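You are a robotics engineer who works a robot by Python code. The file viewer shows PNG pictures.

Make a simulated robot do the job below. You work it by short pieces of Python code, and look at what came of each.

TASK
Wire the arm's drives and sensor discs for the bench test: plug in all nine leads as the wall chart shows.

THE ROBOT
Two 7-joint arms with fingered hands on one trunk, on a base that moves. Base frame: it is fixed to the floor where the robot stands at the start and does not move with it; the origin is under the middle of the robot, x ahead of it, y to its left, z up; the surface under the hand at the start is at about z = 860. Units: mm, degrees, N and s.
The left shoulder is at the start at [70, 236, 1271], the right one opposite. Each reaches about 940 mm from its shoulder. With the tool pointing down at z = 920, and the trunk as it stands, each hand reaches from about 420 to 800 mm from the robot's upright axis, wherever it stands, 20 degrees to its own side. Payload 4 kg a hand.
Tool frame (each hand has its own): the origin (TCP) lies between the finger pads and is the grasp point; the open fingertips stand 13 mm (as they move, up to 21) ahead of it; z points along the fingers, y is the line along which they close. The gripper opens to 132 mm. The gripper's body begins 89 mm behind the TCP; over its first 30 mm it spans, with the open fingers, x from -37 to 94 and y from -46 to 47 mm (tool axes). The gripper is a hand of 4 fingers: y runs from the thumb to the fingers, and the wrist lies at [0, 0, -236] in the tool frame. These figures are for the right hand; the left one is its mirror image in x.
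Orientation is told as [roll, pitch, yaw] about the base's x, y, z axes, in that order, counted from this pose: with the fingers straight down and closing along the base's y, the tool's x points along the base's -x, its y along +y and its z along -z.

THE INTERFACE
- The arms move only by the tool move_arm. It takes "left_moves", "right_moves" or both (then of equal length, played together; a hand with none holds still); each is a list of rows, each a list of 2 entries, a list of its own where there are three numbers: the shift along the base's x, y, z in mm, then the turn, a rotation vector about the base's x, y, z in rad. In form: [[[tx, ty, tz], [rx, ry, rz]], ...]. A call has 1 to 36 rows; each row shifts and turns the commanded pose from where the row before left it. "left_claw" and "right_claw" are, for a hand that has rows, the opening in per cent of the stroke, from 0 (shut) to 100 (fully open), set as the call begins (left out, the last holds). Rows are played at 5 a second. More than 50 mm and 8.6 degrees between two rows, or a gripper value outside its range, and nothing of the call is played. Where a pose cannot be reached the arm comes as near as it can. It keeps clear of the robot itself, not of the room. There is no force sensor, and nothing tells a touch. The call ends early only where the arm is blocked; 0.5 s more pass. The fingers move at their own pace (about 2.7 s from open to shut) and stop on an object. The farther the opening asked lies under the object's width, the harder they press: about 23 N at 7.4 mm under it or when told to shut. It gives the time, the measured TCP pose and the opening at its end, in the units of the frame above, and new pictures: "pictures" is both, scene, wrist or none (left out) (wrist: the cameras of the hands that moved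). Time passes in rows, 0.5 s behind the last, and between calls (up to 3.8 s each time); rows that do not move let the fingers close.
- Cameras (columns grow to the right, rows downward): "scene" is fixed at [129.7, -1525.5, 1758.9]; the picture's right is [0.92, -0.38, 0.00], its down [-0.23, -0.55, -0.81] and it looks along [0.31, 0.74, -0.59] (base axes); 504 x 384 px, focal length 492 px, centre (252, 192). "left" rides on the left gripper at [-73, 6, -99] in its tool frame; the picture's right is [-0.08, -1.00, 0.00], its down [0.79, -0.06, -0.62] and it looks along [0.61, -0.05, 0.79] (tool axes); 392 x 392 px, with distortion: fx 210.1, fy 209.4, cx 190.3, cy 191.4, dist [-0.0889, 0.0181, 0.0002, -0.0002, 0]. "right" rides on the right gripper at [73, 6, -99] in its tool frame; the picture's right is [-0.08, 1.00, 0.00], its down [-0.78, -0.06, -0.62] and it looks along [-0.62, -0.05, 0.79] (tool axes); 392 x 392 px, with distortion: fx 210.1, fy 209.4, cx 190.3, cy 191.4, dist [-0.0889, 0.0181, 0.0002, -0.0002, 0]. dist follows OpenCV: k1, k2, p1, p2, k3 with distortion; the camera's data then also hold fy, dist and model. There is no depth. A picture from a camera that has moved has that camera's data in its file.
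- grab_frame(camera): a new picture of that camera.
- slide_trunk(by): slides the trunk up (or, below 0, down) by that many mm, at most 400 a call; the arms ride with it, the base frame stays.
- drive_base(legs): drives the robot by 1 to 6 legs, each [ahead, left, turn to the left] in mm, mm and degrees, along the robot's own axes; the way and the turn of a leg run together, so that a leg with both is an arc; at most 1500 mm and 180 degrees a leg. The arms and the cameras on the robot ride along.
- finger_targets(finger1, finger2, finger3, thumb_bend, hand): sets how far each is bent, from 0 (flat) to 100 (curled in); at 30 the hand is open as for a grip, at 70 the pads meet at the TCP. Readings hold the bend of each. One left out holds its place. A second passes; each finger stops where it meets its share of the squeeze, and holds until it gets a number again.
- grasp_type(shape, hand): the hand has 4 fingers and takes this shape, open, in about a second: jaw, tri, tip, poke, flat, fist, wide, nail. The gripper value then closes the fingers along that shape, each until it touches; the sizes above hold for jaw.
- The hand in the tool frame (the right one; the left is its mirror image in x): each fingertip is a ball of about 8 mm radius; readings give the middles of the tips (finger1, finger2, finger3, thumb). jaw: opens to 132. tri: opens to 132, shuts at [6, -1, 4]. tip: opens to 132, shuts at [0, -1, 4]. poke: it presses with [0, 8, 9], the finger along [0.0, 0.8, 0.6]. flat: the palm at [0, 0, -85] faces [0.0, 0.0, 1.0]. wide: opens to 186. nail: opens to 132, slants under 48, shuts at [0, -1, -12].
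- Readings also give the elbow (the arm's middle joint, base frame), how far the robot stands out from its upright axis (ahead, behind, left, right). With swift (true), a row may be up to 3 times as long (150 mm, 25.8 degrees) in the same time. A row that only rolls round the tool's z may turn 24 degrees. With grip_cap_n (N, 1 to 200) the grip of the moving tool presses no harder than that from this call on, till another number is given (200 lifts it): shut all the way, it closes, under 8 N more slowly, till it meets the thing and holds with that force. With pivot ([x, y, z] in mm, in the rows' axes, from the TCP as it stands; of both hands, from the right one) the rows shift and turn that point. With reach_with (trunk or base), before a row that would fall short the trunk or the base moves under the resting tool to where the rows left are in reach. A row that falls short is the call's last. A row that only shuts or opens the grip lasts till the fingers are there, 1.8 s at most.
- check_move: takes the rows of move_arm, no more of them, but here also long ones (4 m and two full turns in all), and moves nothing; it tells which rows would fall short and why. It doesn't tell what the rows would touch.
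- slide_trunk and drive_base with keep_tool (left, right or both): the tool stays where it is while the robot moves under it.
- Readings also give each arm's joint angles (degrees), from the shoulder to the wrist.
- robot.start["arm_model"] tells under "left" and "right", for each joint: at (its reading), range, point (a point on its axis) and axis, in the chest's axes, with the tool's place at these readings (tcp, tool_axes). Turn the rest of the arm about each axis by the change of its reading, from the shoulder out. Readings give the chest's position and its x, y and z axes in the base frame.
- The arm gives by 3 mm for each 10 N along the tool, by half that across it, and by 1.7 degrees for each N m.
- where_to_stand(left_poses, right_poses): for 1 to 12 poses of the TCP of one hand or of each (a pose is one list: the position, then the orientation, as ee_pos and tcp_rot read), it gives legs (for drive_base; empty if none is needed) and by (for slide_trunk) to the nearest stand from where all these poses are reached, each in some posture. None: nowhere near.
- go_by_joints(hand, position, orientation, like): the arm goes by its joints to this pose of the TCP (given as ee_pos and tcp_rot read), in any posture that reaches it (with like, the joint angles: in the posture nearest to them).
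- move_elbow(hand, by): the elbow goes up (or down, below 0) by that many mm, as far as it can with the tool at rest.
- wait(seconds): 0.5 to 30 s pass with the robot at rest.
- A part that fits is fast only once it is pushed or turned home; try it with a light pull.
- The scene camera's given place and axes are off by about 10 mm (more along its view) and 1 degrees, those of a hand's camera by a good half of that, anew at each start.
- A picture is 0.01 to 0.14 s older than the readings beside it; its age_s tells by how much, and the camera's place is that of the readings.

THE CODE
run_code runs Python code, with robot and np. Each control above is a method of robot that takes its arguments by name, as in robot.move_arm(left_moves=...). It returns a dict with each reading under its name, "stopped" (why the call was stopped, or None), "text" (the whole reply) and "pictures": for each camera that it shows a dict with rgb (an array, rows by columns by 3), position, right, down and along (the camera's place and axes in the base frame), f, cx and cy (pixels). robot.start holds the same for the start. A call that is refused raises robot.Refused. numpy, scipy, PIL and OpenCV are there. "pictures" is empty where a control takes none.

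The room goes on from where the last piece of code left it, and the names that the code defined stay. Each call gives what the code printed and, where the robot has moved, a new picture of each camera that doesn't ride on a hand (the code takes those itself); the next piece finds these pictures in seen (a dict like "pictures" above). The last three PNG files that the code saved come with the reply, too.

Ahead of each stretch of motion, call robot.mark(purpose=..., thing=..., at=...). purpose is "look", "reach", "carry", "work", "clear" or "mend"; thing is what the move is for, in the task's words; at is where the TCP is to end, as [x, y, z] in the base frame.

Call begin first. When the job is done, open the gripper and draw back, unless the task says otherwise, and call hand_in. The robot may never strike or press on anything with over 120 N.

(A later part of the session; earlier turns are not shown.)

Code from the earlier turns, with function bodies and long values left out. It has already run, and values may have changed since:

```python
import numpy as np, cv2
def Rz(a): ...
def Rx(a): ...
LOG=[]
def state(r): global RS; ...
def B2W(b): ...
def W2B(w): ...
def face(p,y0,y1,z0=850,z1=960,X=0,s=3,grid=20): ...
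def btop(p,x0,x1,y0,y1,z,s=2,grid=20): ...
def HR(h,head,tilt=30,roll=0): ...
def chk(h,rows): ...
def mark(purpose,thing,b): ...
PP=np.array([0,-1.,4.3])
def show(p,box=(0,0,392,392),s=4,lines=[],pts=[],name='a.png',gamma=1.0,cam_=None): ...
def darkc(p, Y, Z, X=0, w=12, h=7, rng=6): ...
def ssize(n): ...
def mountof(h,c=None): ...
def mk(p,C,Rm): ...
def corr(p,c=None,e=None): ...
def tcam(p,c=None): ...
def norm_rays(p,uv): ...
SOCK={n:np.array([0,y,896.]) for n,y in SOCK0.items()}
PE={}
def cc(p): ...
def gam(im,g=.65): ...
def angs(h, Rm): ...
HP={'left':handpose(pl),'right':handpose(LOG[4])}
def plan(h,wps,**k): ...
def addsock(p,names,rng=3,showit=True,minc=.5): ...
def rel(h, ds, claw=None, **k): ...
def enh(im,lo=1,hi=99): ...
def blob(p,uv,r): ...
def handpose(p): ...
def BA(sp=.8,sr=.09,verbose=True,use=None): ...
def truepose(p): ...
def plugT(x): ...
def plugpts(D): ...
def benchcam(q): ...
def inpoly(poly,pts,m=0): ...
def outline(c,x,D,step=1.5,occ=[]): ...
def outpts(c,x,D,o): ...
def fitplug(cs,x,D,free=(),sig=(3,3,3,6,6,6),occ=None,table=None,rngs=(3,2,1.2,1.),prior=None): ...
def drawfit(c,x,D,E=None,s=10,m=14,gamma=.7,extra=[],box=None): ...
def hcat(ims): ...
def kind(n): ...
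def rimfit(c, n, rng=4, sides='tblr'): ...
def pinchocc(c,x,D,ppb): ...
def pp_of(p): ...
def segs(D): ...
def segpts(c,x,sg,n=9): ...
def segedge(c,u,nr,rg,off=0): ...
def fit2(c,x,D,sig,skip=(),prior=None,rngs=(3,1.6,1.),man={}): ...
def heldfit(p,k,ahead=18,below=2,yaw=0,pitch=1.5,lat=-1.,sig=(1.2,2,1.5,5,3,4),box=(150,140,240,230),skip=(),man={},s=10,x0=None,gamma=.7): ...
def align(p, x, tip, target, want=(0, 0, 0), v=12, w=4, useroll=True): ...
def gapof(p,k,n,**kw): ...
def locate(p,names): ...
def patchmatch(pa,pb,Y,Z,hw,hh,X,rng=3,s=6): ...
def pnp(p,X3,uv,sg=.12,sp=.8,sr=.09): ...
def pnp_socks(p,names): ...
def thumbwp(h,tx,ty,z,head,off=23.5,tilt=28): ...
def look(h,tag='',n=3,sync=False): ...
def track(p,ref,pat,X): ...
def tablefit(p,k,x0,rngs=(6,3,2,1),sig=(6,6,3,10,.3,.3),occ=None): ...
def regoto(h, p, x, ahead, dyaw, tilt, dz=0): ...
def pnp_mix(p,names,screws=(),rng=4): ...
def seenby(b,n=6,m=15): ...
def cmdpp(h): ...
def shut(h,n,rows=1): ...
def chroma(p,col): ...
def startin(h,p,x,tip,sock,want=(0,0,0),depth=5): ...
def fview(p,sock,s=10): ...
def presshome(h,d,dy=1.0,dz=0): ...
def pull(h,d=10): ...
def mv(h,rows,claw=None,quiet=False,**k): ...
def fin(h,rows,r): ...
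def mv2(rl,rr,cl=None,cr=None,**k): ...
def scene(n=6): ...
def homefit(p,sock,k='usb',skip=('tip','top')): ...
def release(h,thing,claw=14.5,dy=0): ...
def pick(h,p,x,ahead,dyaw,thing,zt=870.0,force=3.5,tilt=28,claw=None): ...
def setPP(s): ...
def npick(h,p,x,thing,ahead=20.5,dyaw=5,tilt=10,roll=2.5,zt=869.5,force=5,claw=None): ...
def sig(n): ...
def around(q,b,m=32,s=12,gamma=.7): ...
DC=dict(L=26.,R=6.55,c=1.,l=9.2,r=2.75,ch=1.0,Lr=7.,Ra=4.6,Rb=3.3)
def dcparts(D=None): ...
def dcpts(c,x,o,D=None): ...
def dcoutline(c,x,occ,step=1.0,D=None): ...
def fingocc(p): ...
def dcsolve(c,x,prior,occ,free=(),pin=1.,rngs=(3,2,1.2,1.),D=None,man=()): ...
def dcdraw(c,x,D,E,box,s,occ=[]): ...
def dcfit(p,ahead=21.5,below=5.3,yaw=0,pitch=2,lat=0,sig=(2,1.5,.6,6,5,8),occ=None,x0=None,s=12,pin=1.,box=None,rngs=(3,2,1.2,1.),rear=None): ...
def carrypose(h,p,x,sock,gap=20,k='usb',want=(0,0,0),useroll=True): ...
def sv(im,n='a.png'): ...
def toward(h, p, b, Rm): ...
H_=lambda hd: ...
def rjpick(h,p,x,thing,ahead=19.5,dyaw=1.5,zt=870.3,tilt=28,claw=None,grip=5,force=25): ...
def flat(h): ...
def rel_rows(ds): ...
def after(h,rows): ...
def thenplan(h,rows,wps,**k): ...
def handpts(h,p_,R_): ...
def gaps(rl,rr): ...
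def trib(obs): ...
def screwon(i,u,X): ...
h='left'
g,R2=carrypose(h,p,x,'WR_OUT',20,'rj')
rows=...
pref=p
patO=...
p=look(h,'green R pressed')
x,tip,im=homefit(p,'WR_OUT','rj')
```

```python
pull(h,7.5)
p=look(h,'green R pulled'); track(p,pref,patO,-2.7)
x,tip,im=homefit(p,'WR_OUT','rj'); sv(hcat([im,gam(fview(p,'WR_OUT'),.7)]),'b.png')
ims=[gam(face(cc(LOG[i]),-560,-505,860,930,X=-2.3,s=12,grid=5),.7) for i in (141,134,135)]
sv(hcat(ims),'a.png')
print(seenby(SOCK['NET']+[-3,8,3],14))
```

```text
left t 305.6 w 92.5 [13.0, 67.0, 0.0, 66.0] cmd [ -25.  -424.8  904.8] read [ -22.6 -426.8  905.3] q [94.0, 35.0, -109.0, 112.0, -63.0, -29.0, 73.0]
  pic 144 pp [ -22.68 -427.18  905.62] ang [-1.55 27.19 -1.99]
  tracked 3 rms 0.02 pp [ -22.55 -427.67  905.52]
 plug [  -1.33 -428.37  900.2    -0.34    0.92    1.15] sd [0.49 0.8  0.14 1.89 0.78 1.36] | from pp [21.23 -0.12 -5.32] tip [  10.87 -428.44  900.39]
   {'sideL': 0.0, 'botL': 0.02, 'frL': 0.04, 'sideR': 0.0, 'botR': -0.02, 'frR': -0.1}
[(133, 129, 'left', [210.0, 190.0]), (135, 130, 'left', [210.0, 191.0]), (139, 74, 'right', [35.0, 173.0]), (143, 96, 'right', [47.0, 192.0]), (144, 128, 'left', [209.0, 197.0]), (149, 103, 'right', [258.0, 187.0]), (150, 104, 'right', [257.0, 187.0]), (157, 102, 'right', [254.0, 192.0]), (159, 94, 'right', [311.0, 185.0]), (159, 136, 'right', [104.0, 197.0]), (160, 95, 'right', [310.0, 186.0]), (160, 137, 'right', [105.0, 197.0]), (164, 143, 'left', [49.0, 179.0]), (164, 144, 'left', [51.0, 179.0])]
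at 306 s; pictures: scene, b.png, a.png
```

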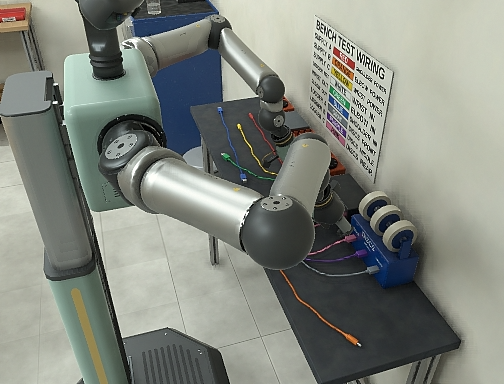

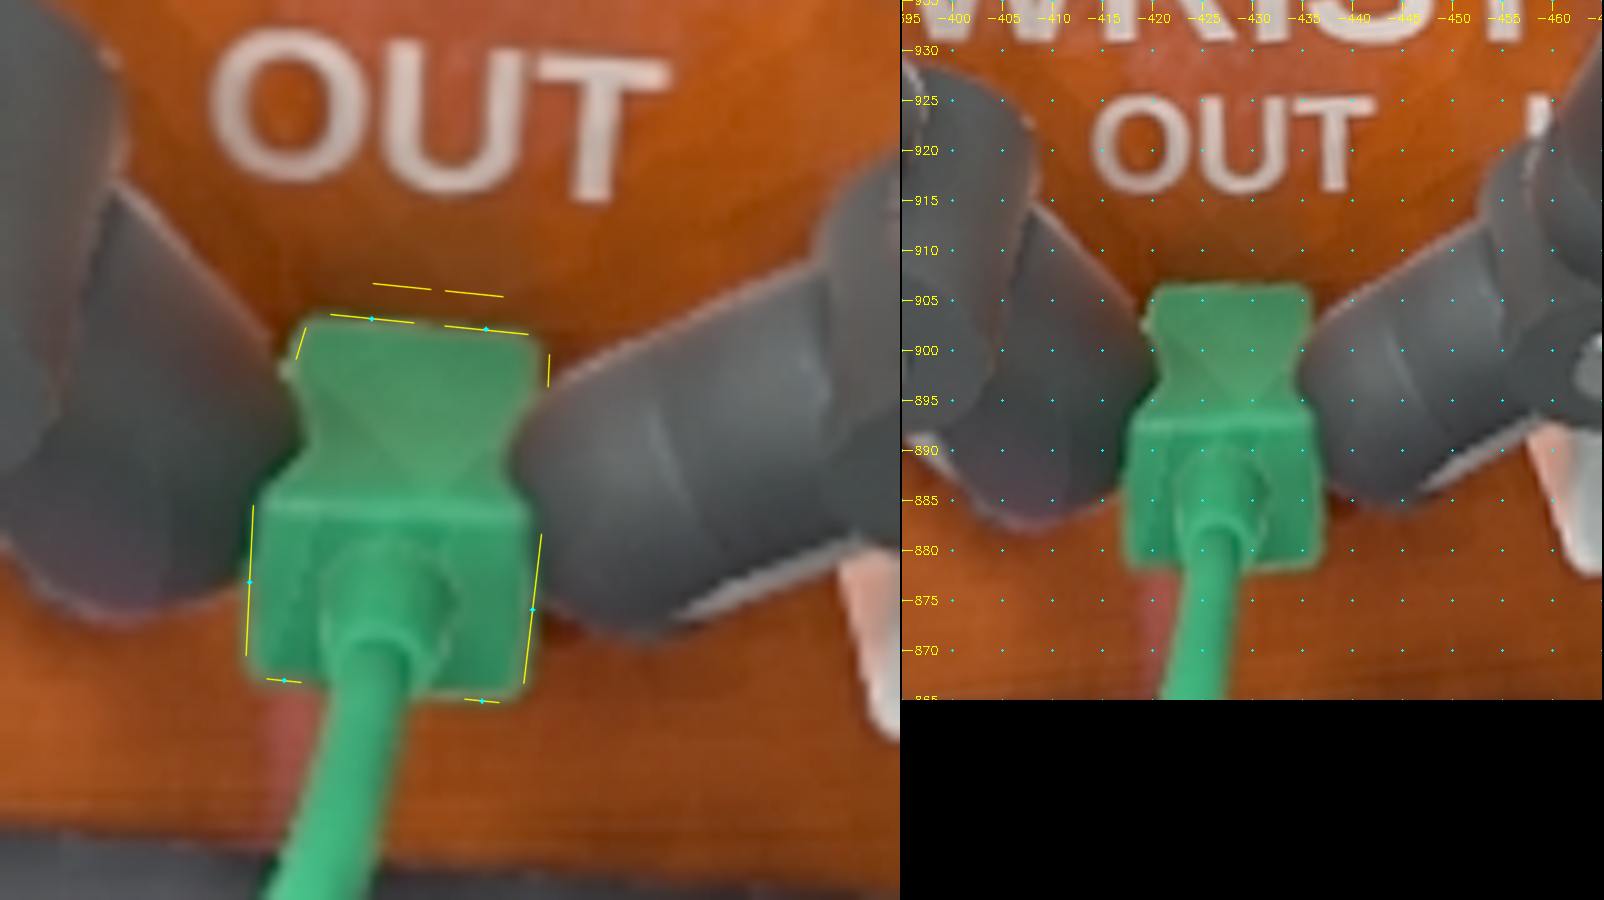

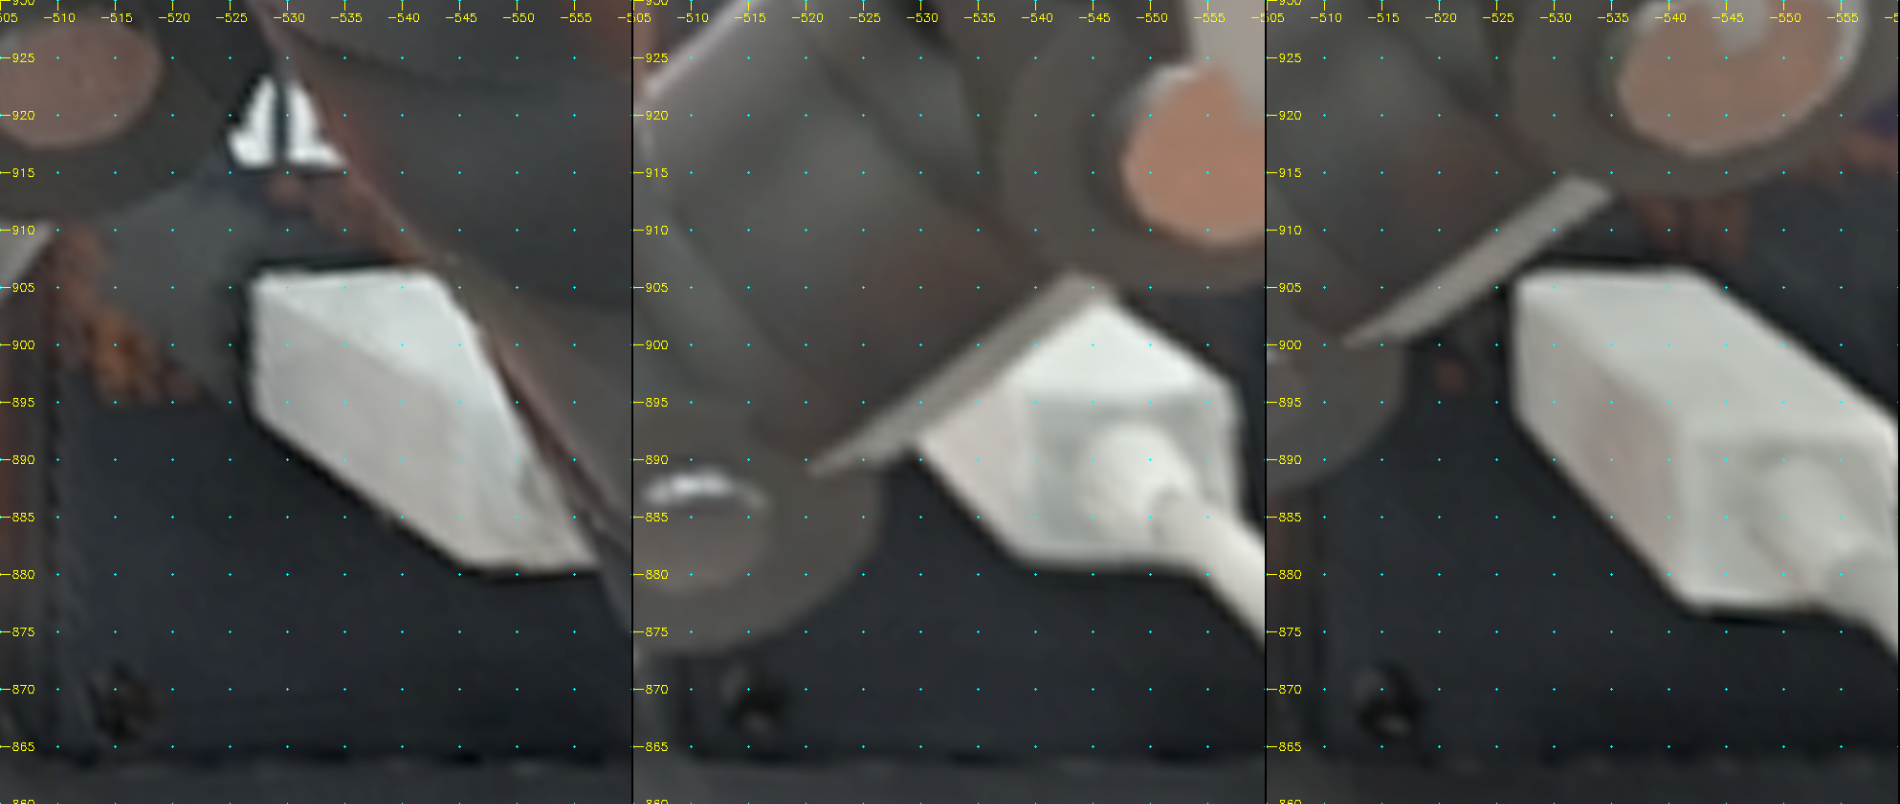

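```python
Rk=HR(h,-90,10,-8)
def thumbat(b,Rm,t=(0,-76,4)): return W2B(B2W(b)-Rm@np.array(t,float)+Rm@PP)
g=thumbat([-25,-300,912],Rk); print(g)
mark('clear','green lead',g)
rows=thenplan(h,rel_rows([(2,0,1),(-1,0,5),(-5,0,9),(-8,0,12)]),[([-70,-385,948],HR(h,-32,22,-2)),(g+[0,-8,12],HR(h,-80,12,-7)),(g,Rk)],v=30,w=7.8,blend=16)
chk(h,rows); mv(h,rows,19)
state(robot.grasp_type(shape='nail',hand='left')); setPP('nail')
p=look(h,'over red R'); print(p['tips'],p['bend'])
show(p,(0,0,392,392),3,name='a.png',gamma=.8)
sv(gam(btop(cc(p),-240,10,-440,-250,866.4,s=5,grid=10),.8),'b.png')
```

```text
[ -99.31122278 -300.05209445  922.14541547]
18 every row is in reach
left fingertips at the last pose, as now bent (base frame): [[584.0, -263.0, 936.0], [658.0, -293.0, 923.0], [568.0, -305.0, 959.0], [685.0, -295.0, 921.0]]
left t 309.7 w 25.3 [7.0, 63.0, 2.0, 62.0] cmd [ -99.3 -300.1  922.1] read [-100.9 -302.   921.2] q [104.0, 48.0, -118.0, 101.0, -68.0, 18.0, -37.0]
  pic 145 pp [ -97.59 -298.91  936.51] ang [-89.92  10.11  -8.11]
[[-22.8 100.4 -10.1]
 [  0.4  72.8   6.5]
 [ 22.4 101.2  -9.8]
 [ -0.1 -70.7   6.2]] [3.0, 31.0, 2.0, 32.0]
at 311 s; pictures: scene, a.png, b.png
```

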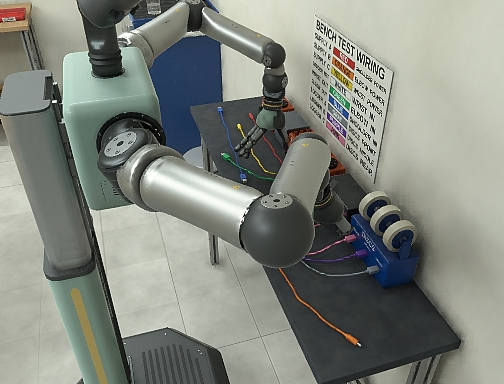

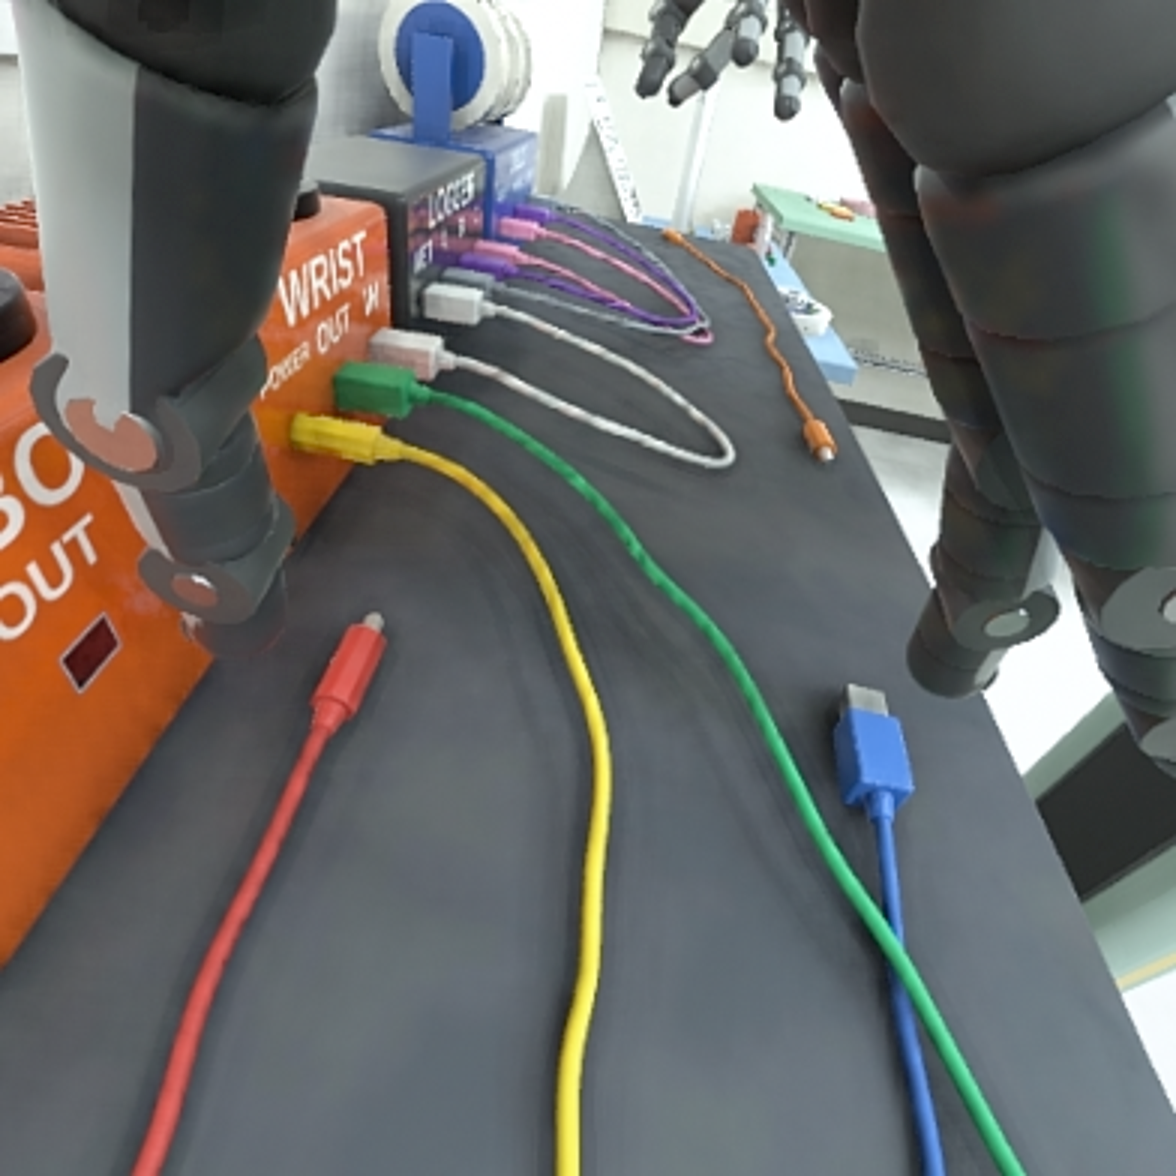

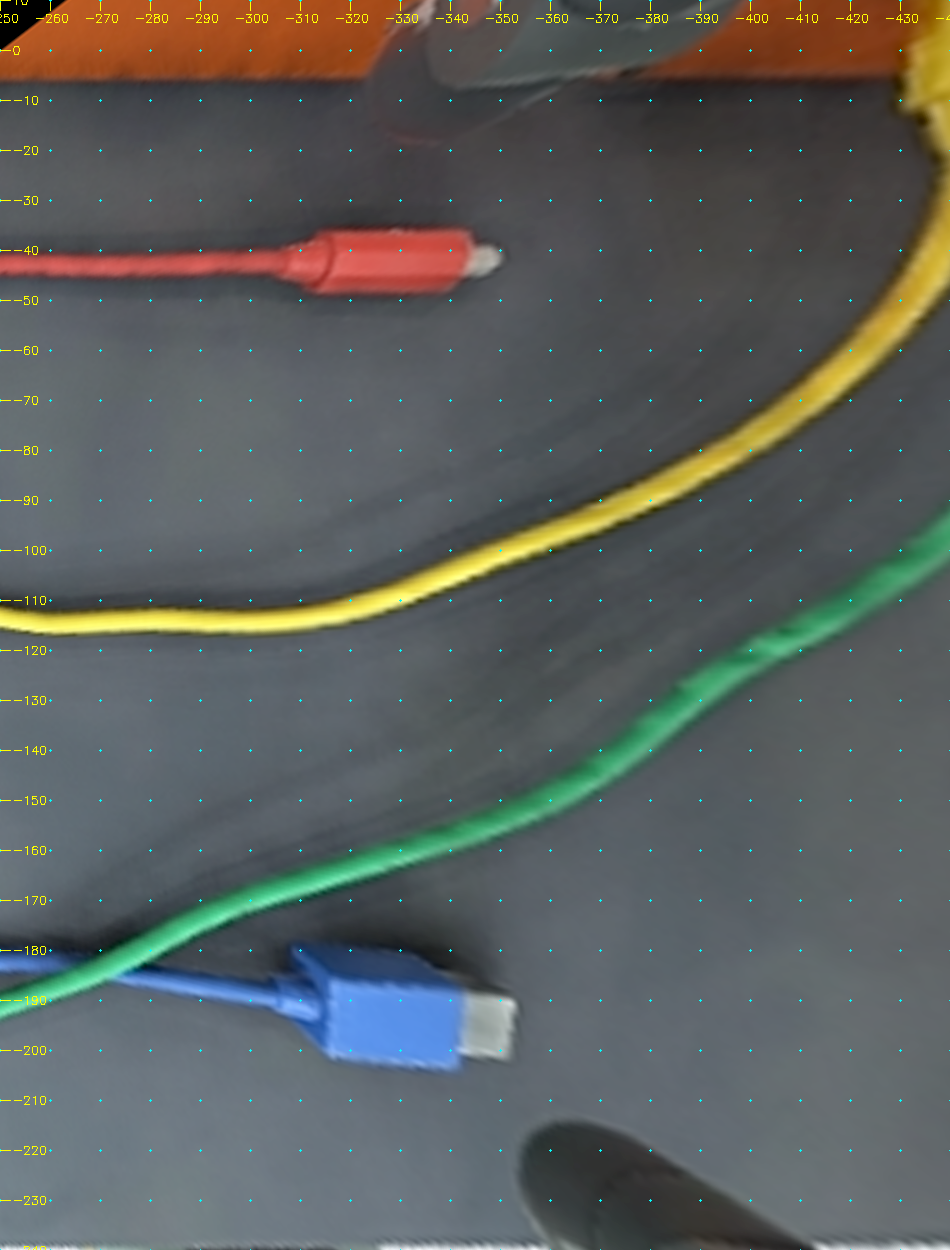

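```python
p=look(h,'over red R'); print(p['tips'],p['bend'],RS['clock'])
sv(show(p,(215,225,305,335),14,name=None,gamma=.75),'a.png')
```

```text
pic 146 pp [ -97.59 -298.91  936.51] ang [-89.92  10.11  -8.11]
[[-22.8 100.4 -10.1]
 [  0.4  72.8   6.5]
 [ 22.4 101.2  -9.8]
 [ -0.1 -70.7   6.2]] [3.0, 31.0, 2.0, 32.0] 310.6
at 311 s; pictures: a.png
```

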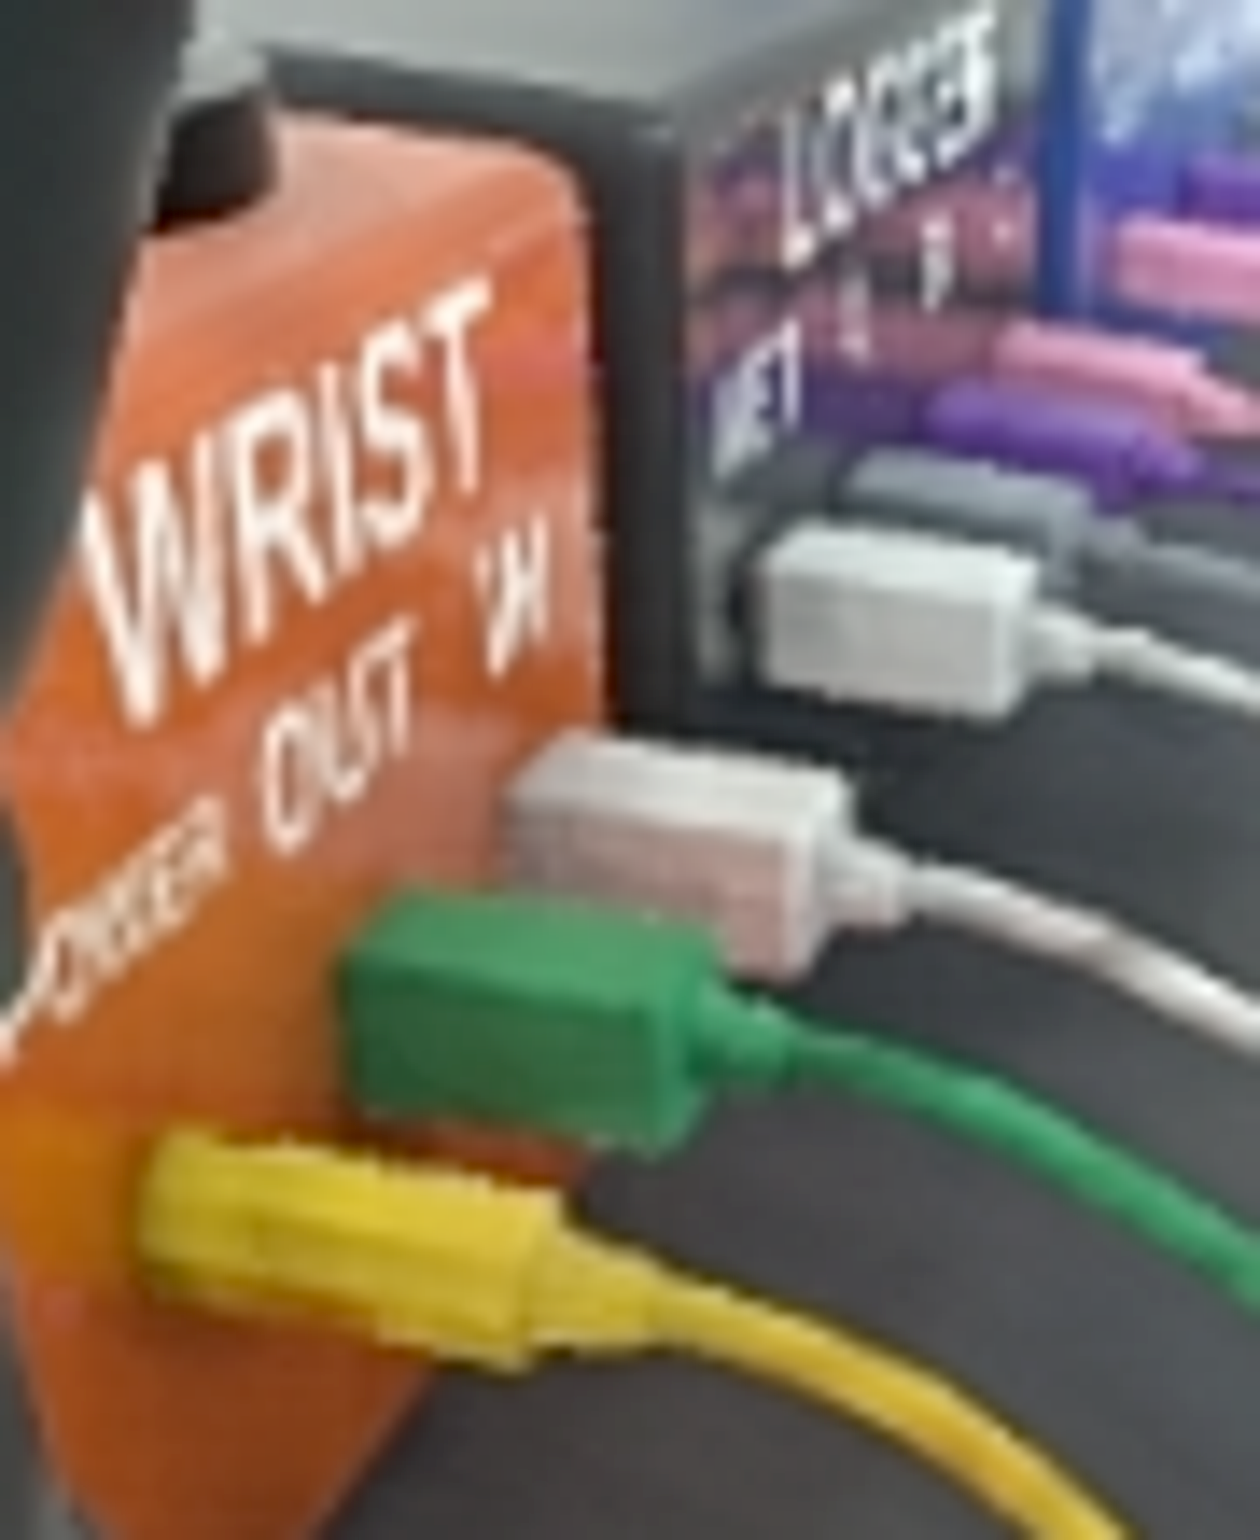

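```python
t_=(0,-72,6); off=cmdpp(h)-pp_of(p)
w1=thumbat([-23.5,-316,890],Rk,t_)+off; w2=thumbat([-23.5,-316,872],Rk,t_)+off; w3=thumbat([-67,-316,871.8],Rk,t_)+off
mark('work','red lead',w3)
rows=plan(h,[(w1,Rk),(w2,Rk)],v=13,blend=5)
rows=thenplan(h,rows,[(w3,Rk)],v=11,blend=3)
print(len(rows)); mv(h,rows)
p=look(h,'red raked'); print(p['tips'])
show(p,(0,0,392,392),3,name='a.png',gamma=.8)
sv(gam(btop(cc(p),-140,-20,-380,-260,866.4,s=9,grid=10),.8),'b.png')
```

```text
11
left t 313.3 w 131.4 [3.0, 30.0, 2.0, 30.0] cmd [-133.9 -311.2  900.7] read [-135.  -314.2  901.7] q [102.0, 50.0, -120.0, 108.0, -64.0, 13.0, -32.0]
  pic 147 pp [-134.25 -313.91  901.58] ang [-89.92  10.08  -7.91]
[[-22.8 100.4 -10.1]
 [  0.2  74.5   4.6]
 [ 22.4 101.2  -9.8]
 [  0.8 -76.1   3.6]]
at 313 s; pictures: scene, a.png, b.png
```

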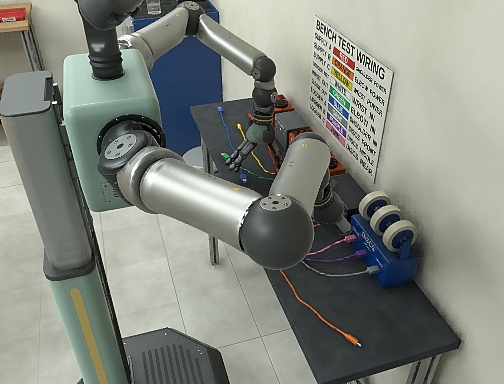

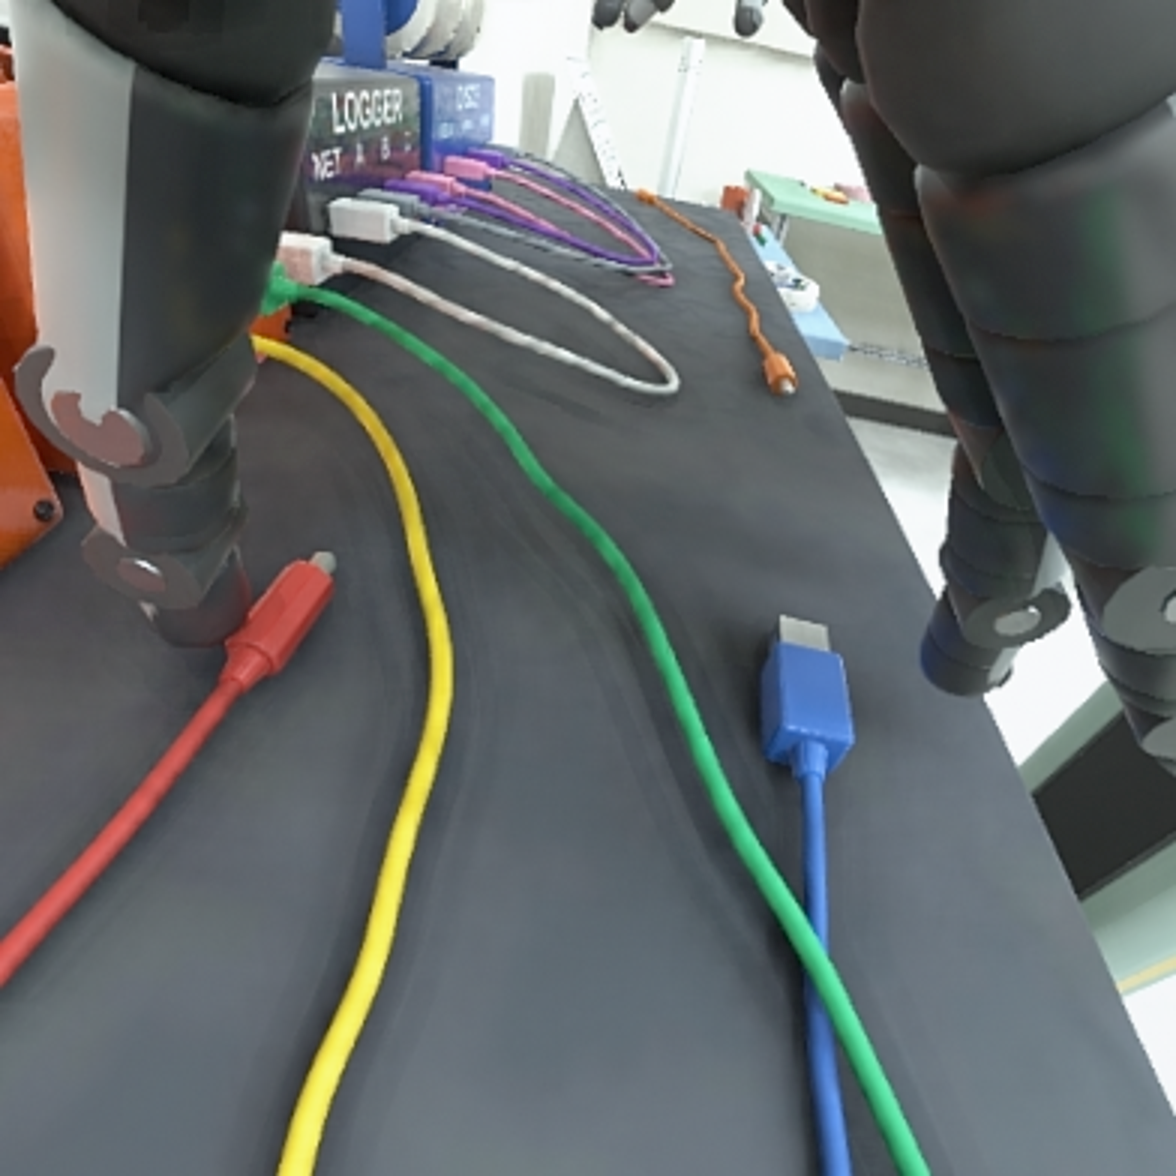

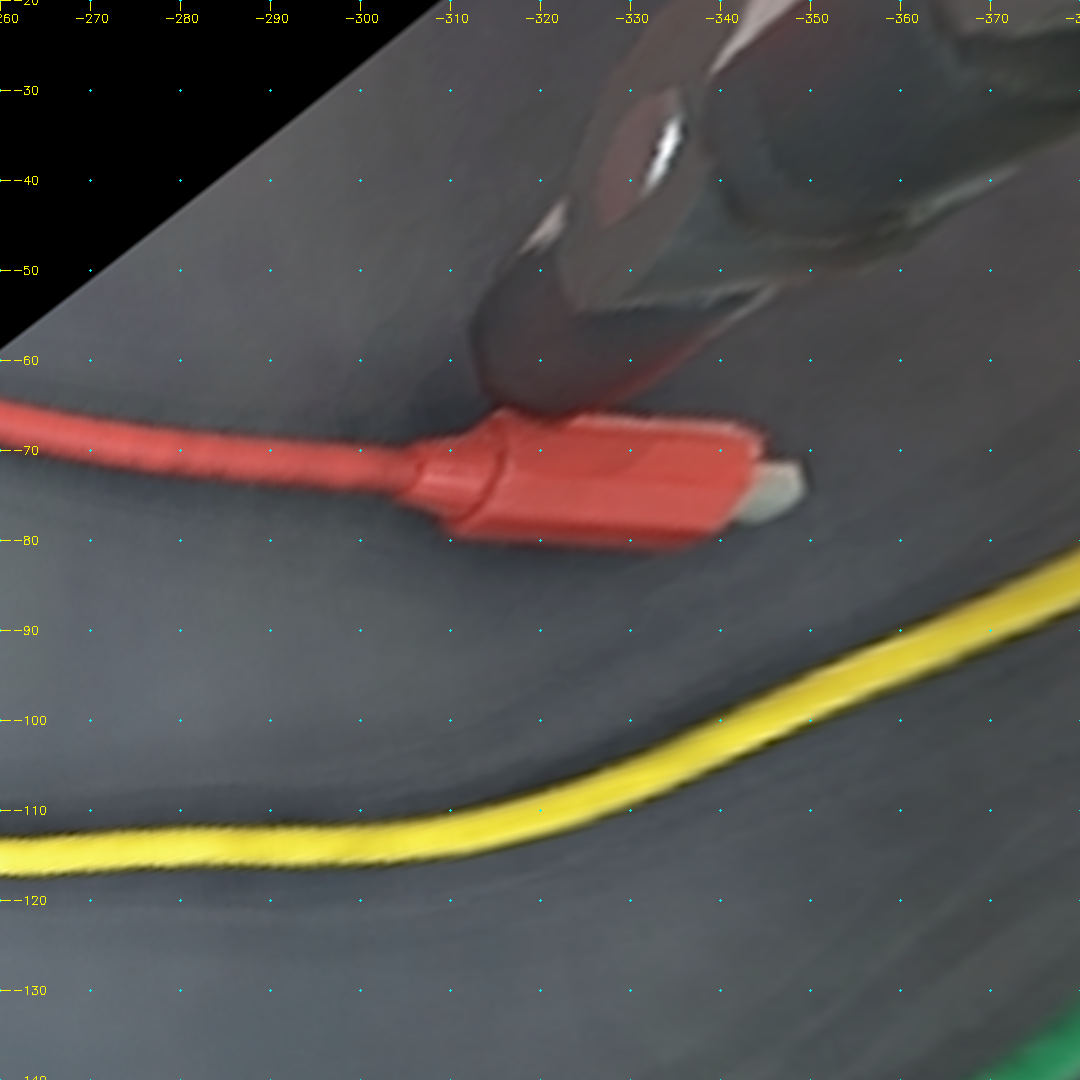

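```python
rel(h,[(-4.5,0,0),(-4.5,0,0),(1.5,0,7),(4,1,13)])
Rp=HR(h,-97,10,-7); g=np.array([-83,-298,899.])+cmdpp(h)*0+off
mark('reach','red lead',[-82,-318,871])
rows=plan(h,[(cmdpp(h)+[10,3,0],HP[h][1]),(g,Rp)],v=6.5,blend=8); print(len(rows))
mv(h,rows,17)
p=look(h,'red R pre'); print(p['tips'])
show(p,(0,0,392,392),3,name='a.png',gamma=.8)
def dclying(p,front,hd,col=None,occ=None,s=14):
    c=benchcam(cc(p)); x0=np.array([front[0],front[1],866.45,hd,0,0.]); occ=fingocc(p) if occ is None else occ
    x,D_,sd,E=dcsolve(c,x0,lambda v:(v-x0)/[5,5,.05,8,.3,15],occ,rngs=(5,4,3,2,1.2,1)); _,box=around(p,x[:3]-Rz(x[3])@[13,0,0],34)
    print(' lying',x.round(2),sd.round(2)); return x,dcdraw(c,x,DC,E,box,s,occ)
x,im=dclying(p,(-82,-338),-93)
sv(hcat([im,gam(btop(cc(p),-120,-50,-370,-280,866.4,s=10,grid=10),.8)]),'b.png')
```

```text
left t 314.7 w 131.4 [3.0, 30.0, 2.0, 30.0] cmd [-137.4 -310.2  920.7] read [-137.8 -310.9  920.2] q [104.0, 52.0, -119.0, 110.0, -66.0, 14.0, -32.0]
11
left t 317.4 w 24.4 [2.0, 70.0, 4.0, 50.0] cmd [ -82.3 -296.3  900.5] read [ -83.1 -298.9  899.5] q [101.0, 44.0, -121.0, 95.0, -64.0, 18.0, -46.0]
  pic 148 pp [ -82.59 -298.9   899.39] ang [-97.05  10.29  -7.01]
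[[-22.9 102.3 -12.8]
 [ -0.4  16.7 -12.5]
 [ 23.   98.7  -8.9]
 [ -0.6 -24.8 -12.4]]
 lying [ -81.64 -336.76  866.45  -96.69   -0.02   -0.8 ] [0.1  0.21 0.05 0.34 0.29 3.88]
at 317 s; pictures: scene, a.png, b.png
```

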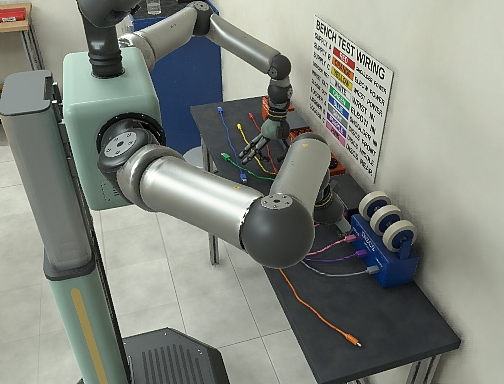

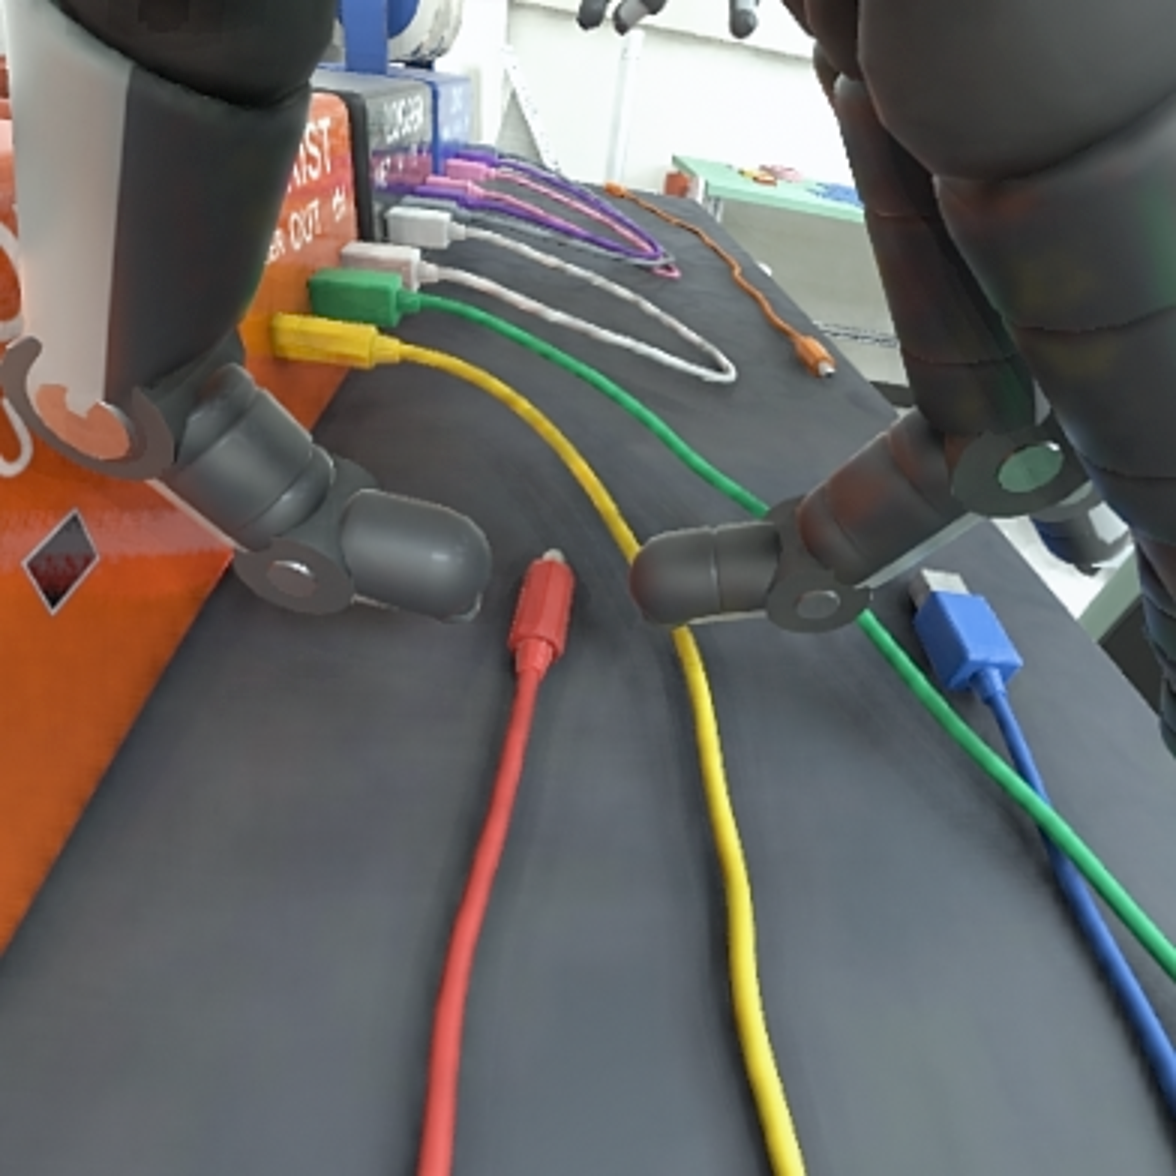

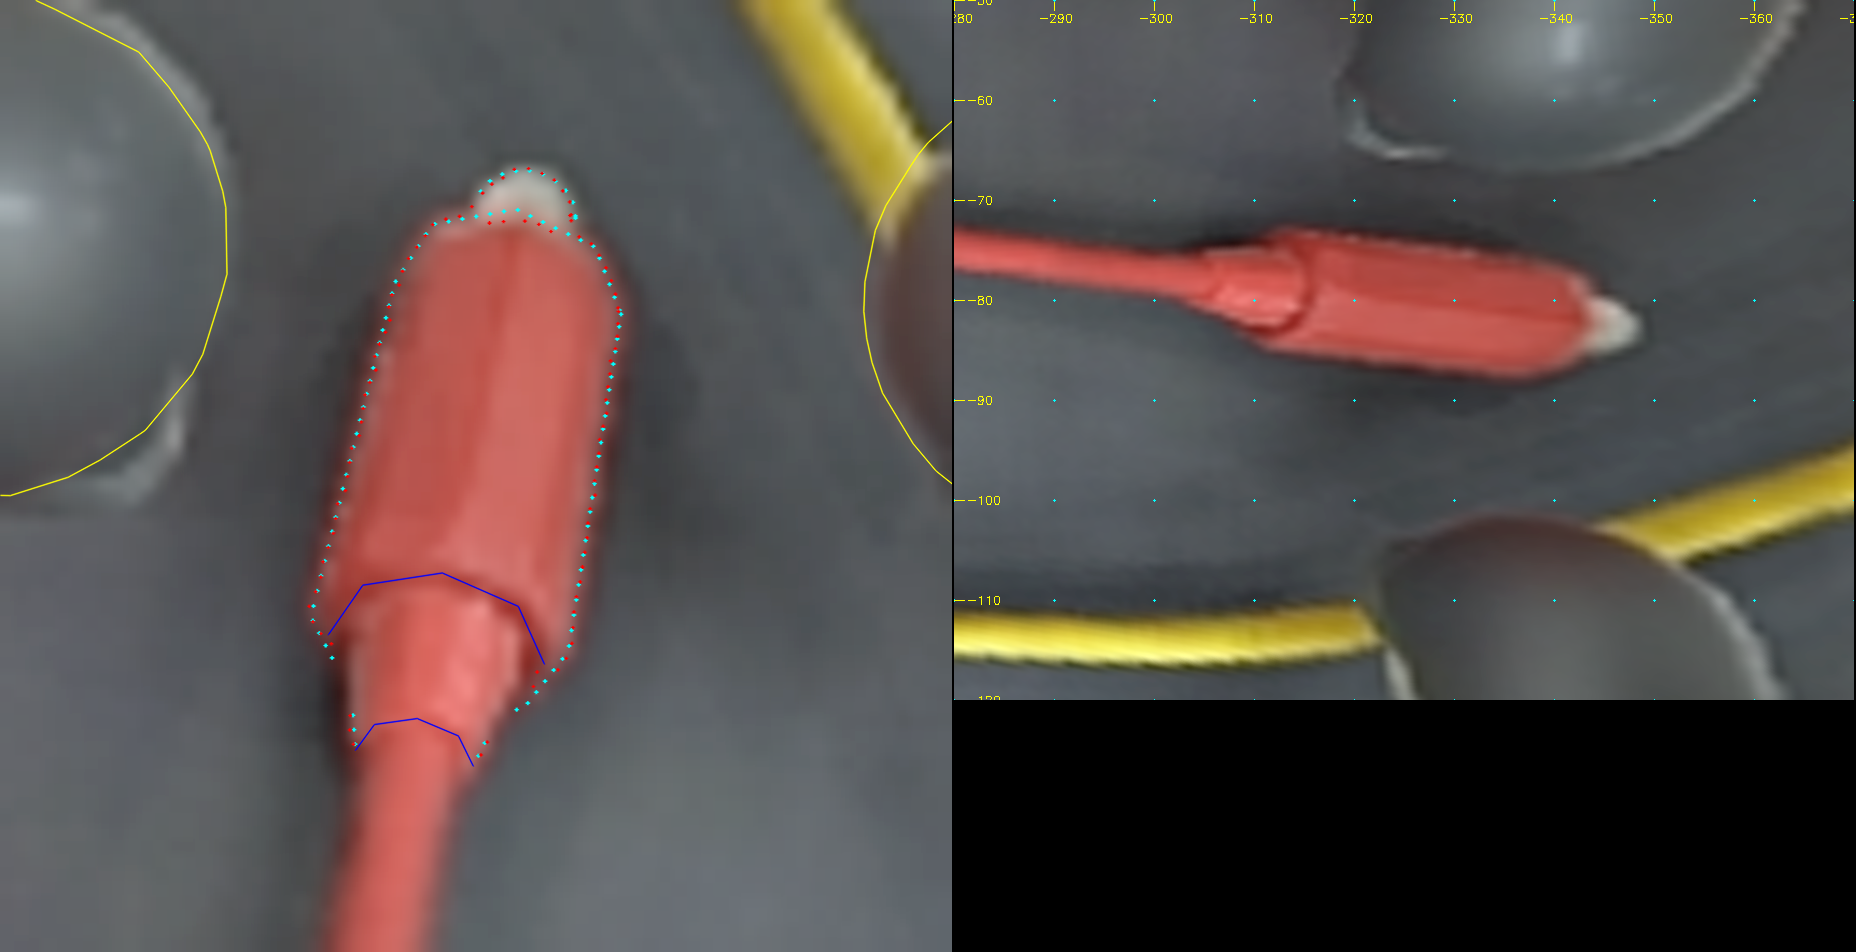

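```python
x2=x.copy(); x2[0]-=1.8
g,R2=npick(h,p,x2,'red lead',ahead=20.7,dyaw=5,tilt=10,roll=5)
p=look(h,'red R pinched'); print(p['tips'])
x,tip,im=dcfit(p,yaw=3,pitch=0,below=4.5,ahead=21,lat=.5,s=10)
sv(hcat([im,show(p,(0,0,392,392),2,name=None,gamma=.8)]),'b.png')
```

```text
left t 318.6 w 21.9 [2.0, 69.0, 0.0, 53.0] cmd [ -80.1 -313.7  870.6] read [ -79.9 -315.8  870.9] q [98.0, 42.0, -122.0, 94.0, -60.0, 14.0, -48.0]
left t 320.1 w 5.9 [8.0, 74.0, 7.0, 57.0] cmd [ -80.1 -313.7  870.6] read [ -81.2 -316.5  871.3] q [98.0, 42.0, -122.0, 94.0, -61.0, 14.0, -48.0]
  pic 149 pp [ -80.75 -315.81  871.13] ang [-101.51    9.74   -5.43]
[[-23.1  95.8  -5.8]
 [ -0.3   8.8 -11.3]
 [ 23.   96.9  -7.5]
 [ -0.1 -13.8 -11.8]]
 plug [ -83.47 -335.59  866.55  -99.     -0.25] sd [0.12 0.55 0.38 0.29 0.67] | ahead,lat,up [19.99  0.41 -4.49] yaw 2.5 tip [ -84.83 -344.19  866.52]
at 321 s; pictures: scene, b.png
```

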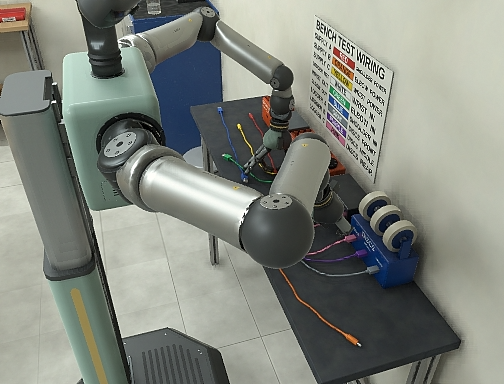

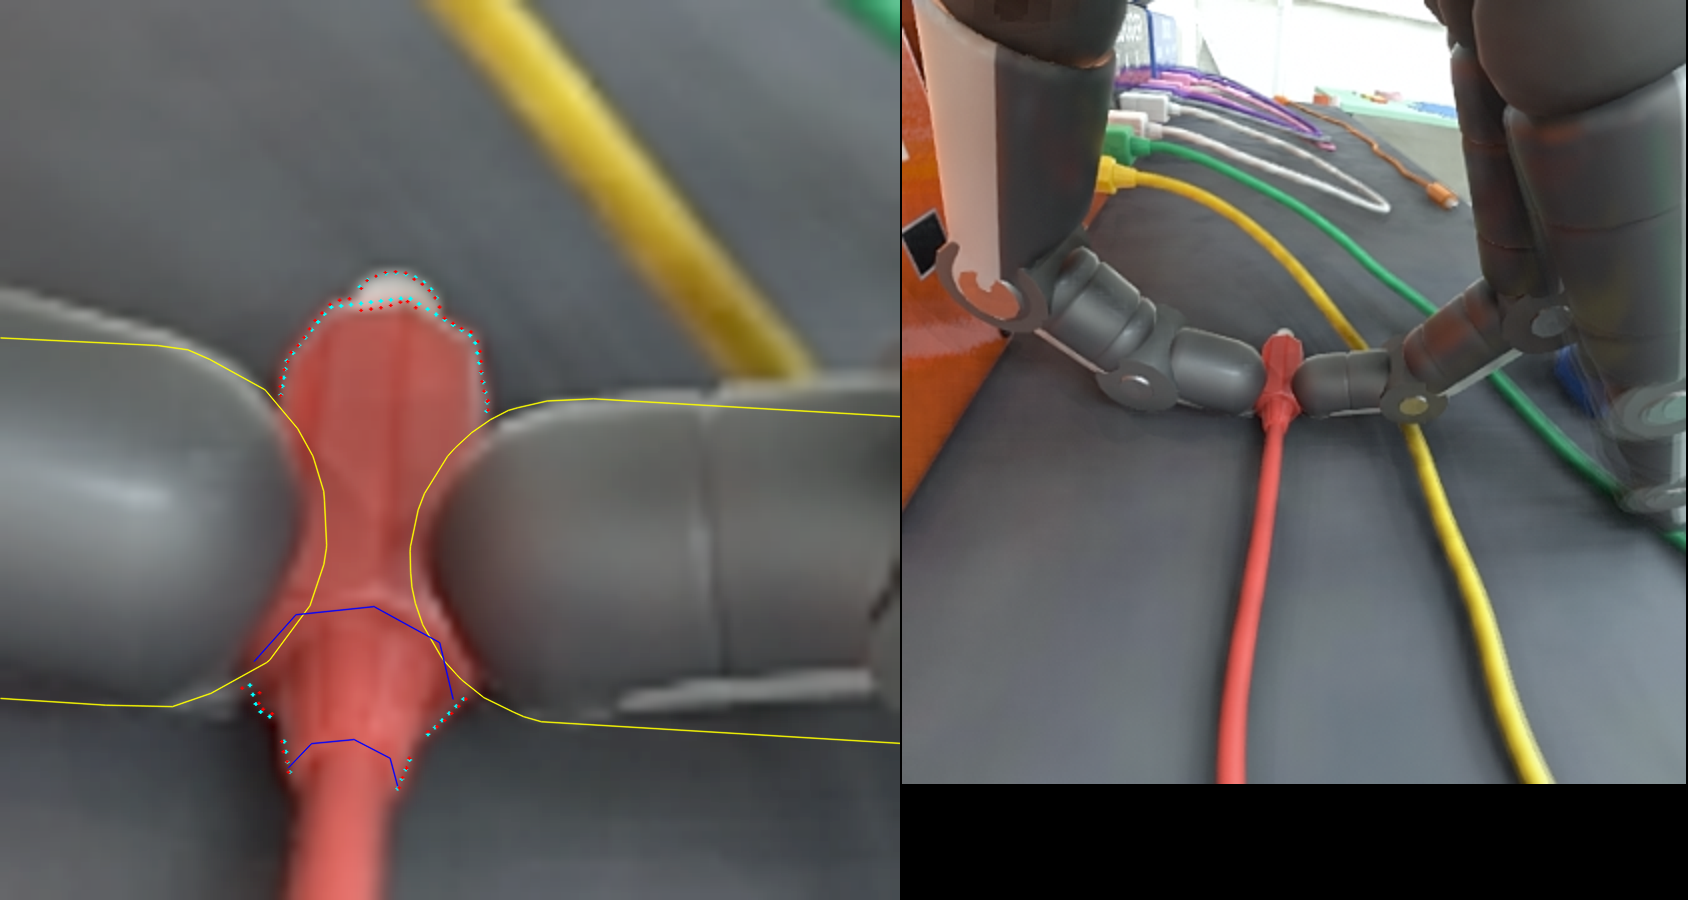

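```python
mark('carry','red lead to SUPPLY A',[-53,-116,905])
rel(h,[(0,0,4),(-.5,0,4.5)])
shut(h,20); flat(h)
p=look(h,'red R lifted'); print(p['tips'])
x,tip,im=dcfit(p,yaw=2.5,pitch=2,below=4.8,ahead=20.3,lat=.5,s=10)
sc=scene(); sv(im,'b.png'); sv(btop(sc,-260,20,-500,260,864,s=2.4,grid=50),'a.png')
```

```text
left t 321.9 w 5.8 [14.0, 74.0, 20.0, 89.0] cmd [ -80.6 -313.7  879.1] read [ -82.9 -315.8  877.7] q [99.0, 42.0, -121.0, 95.0, -61.0, 15.0, -48.0]
left t 322.6 w 4.3 [16.0, 74.0, 23.0, 89.0] cmd [ -80.6 -313.7  879.1] read [ -82.8 -315.7  878. ] q [99.0, 42.0, -121.0, 95.0, -61.0, 15.0, -48.0]
[6.0, 74.0, 2.0, 89.0]
  pic 150 pp [ -81.13 -315.85  878.16] ang [-101.48    9.7    -5.04]
[[-22.7  98.8  -8.4]
 [ -0.3   8.8 -11.3]
 [ 22.3 101.9 -12.1]
 [  0.1 -12.8 -11.8]]
 plug [ -84.05 -335.86  874.76  -99.53    3.65] sd [0.12 0.55 0.36 0.28 0.75] | ahead,lat,up [19.96  0.43 -4.68] yaw 2.0 tip [ -85.49 -344.42  875.31]
at 324 s; pictures: scene, b.png, a.png
```

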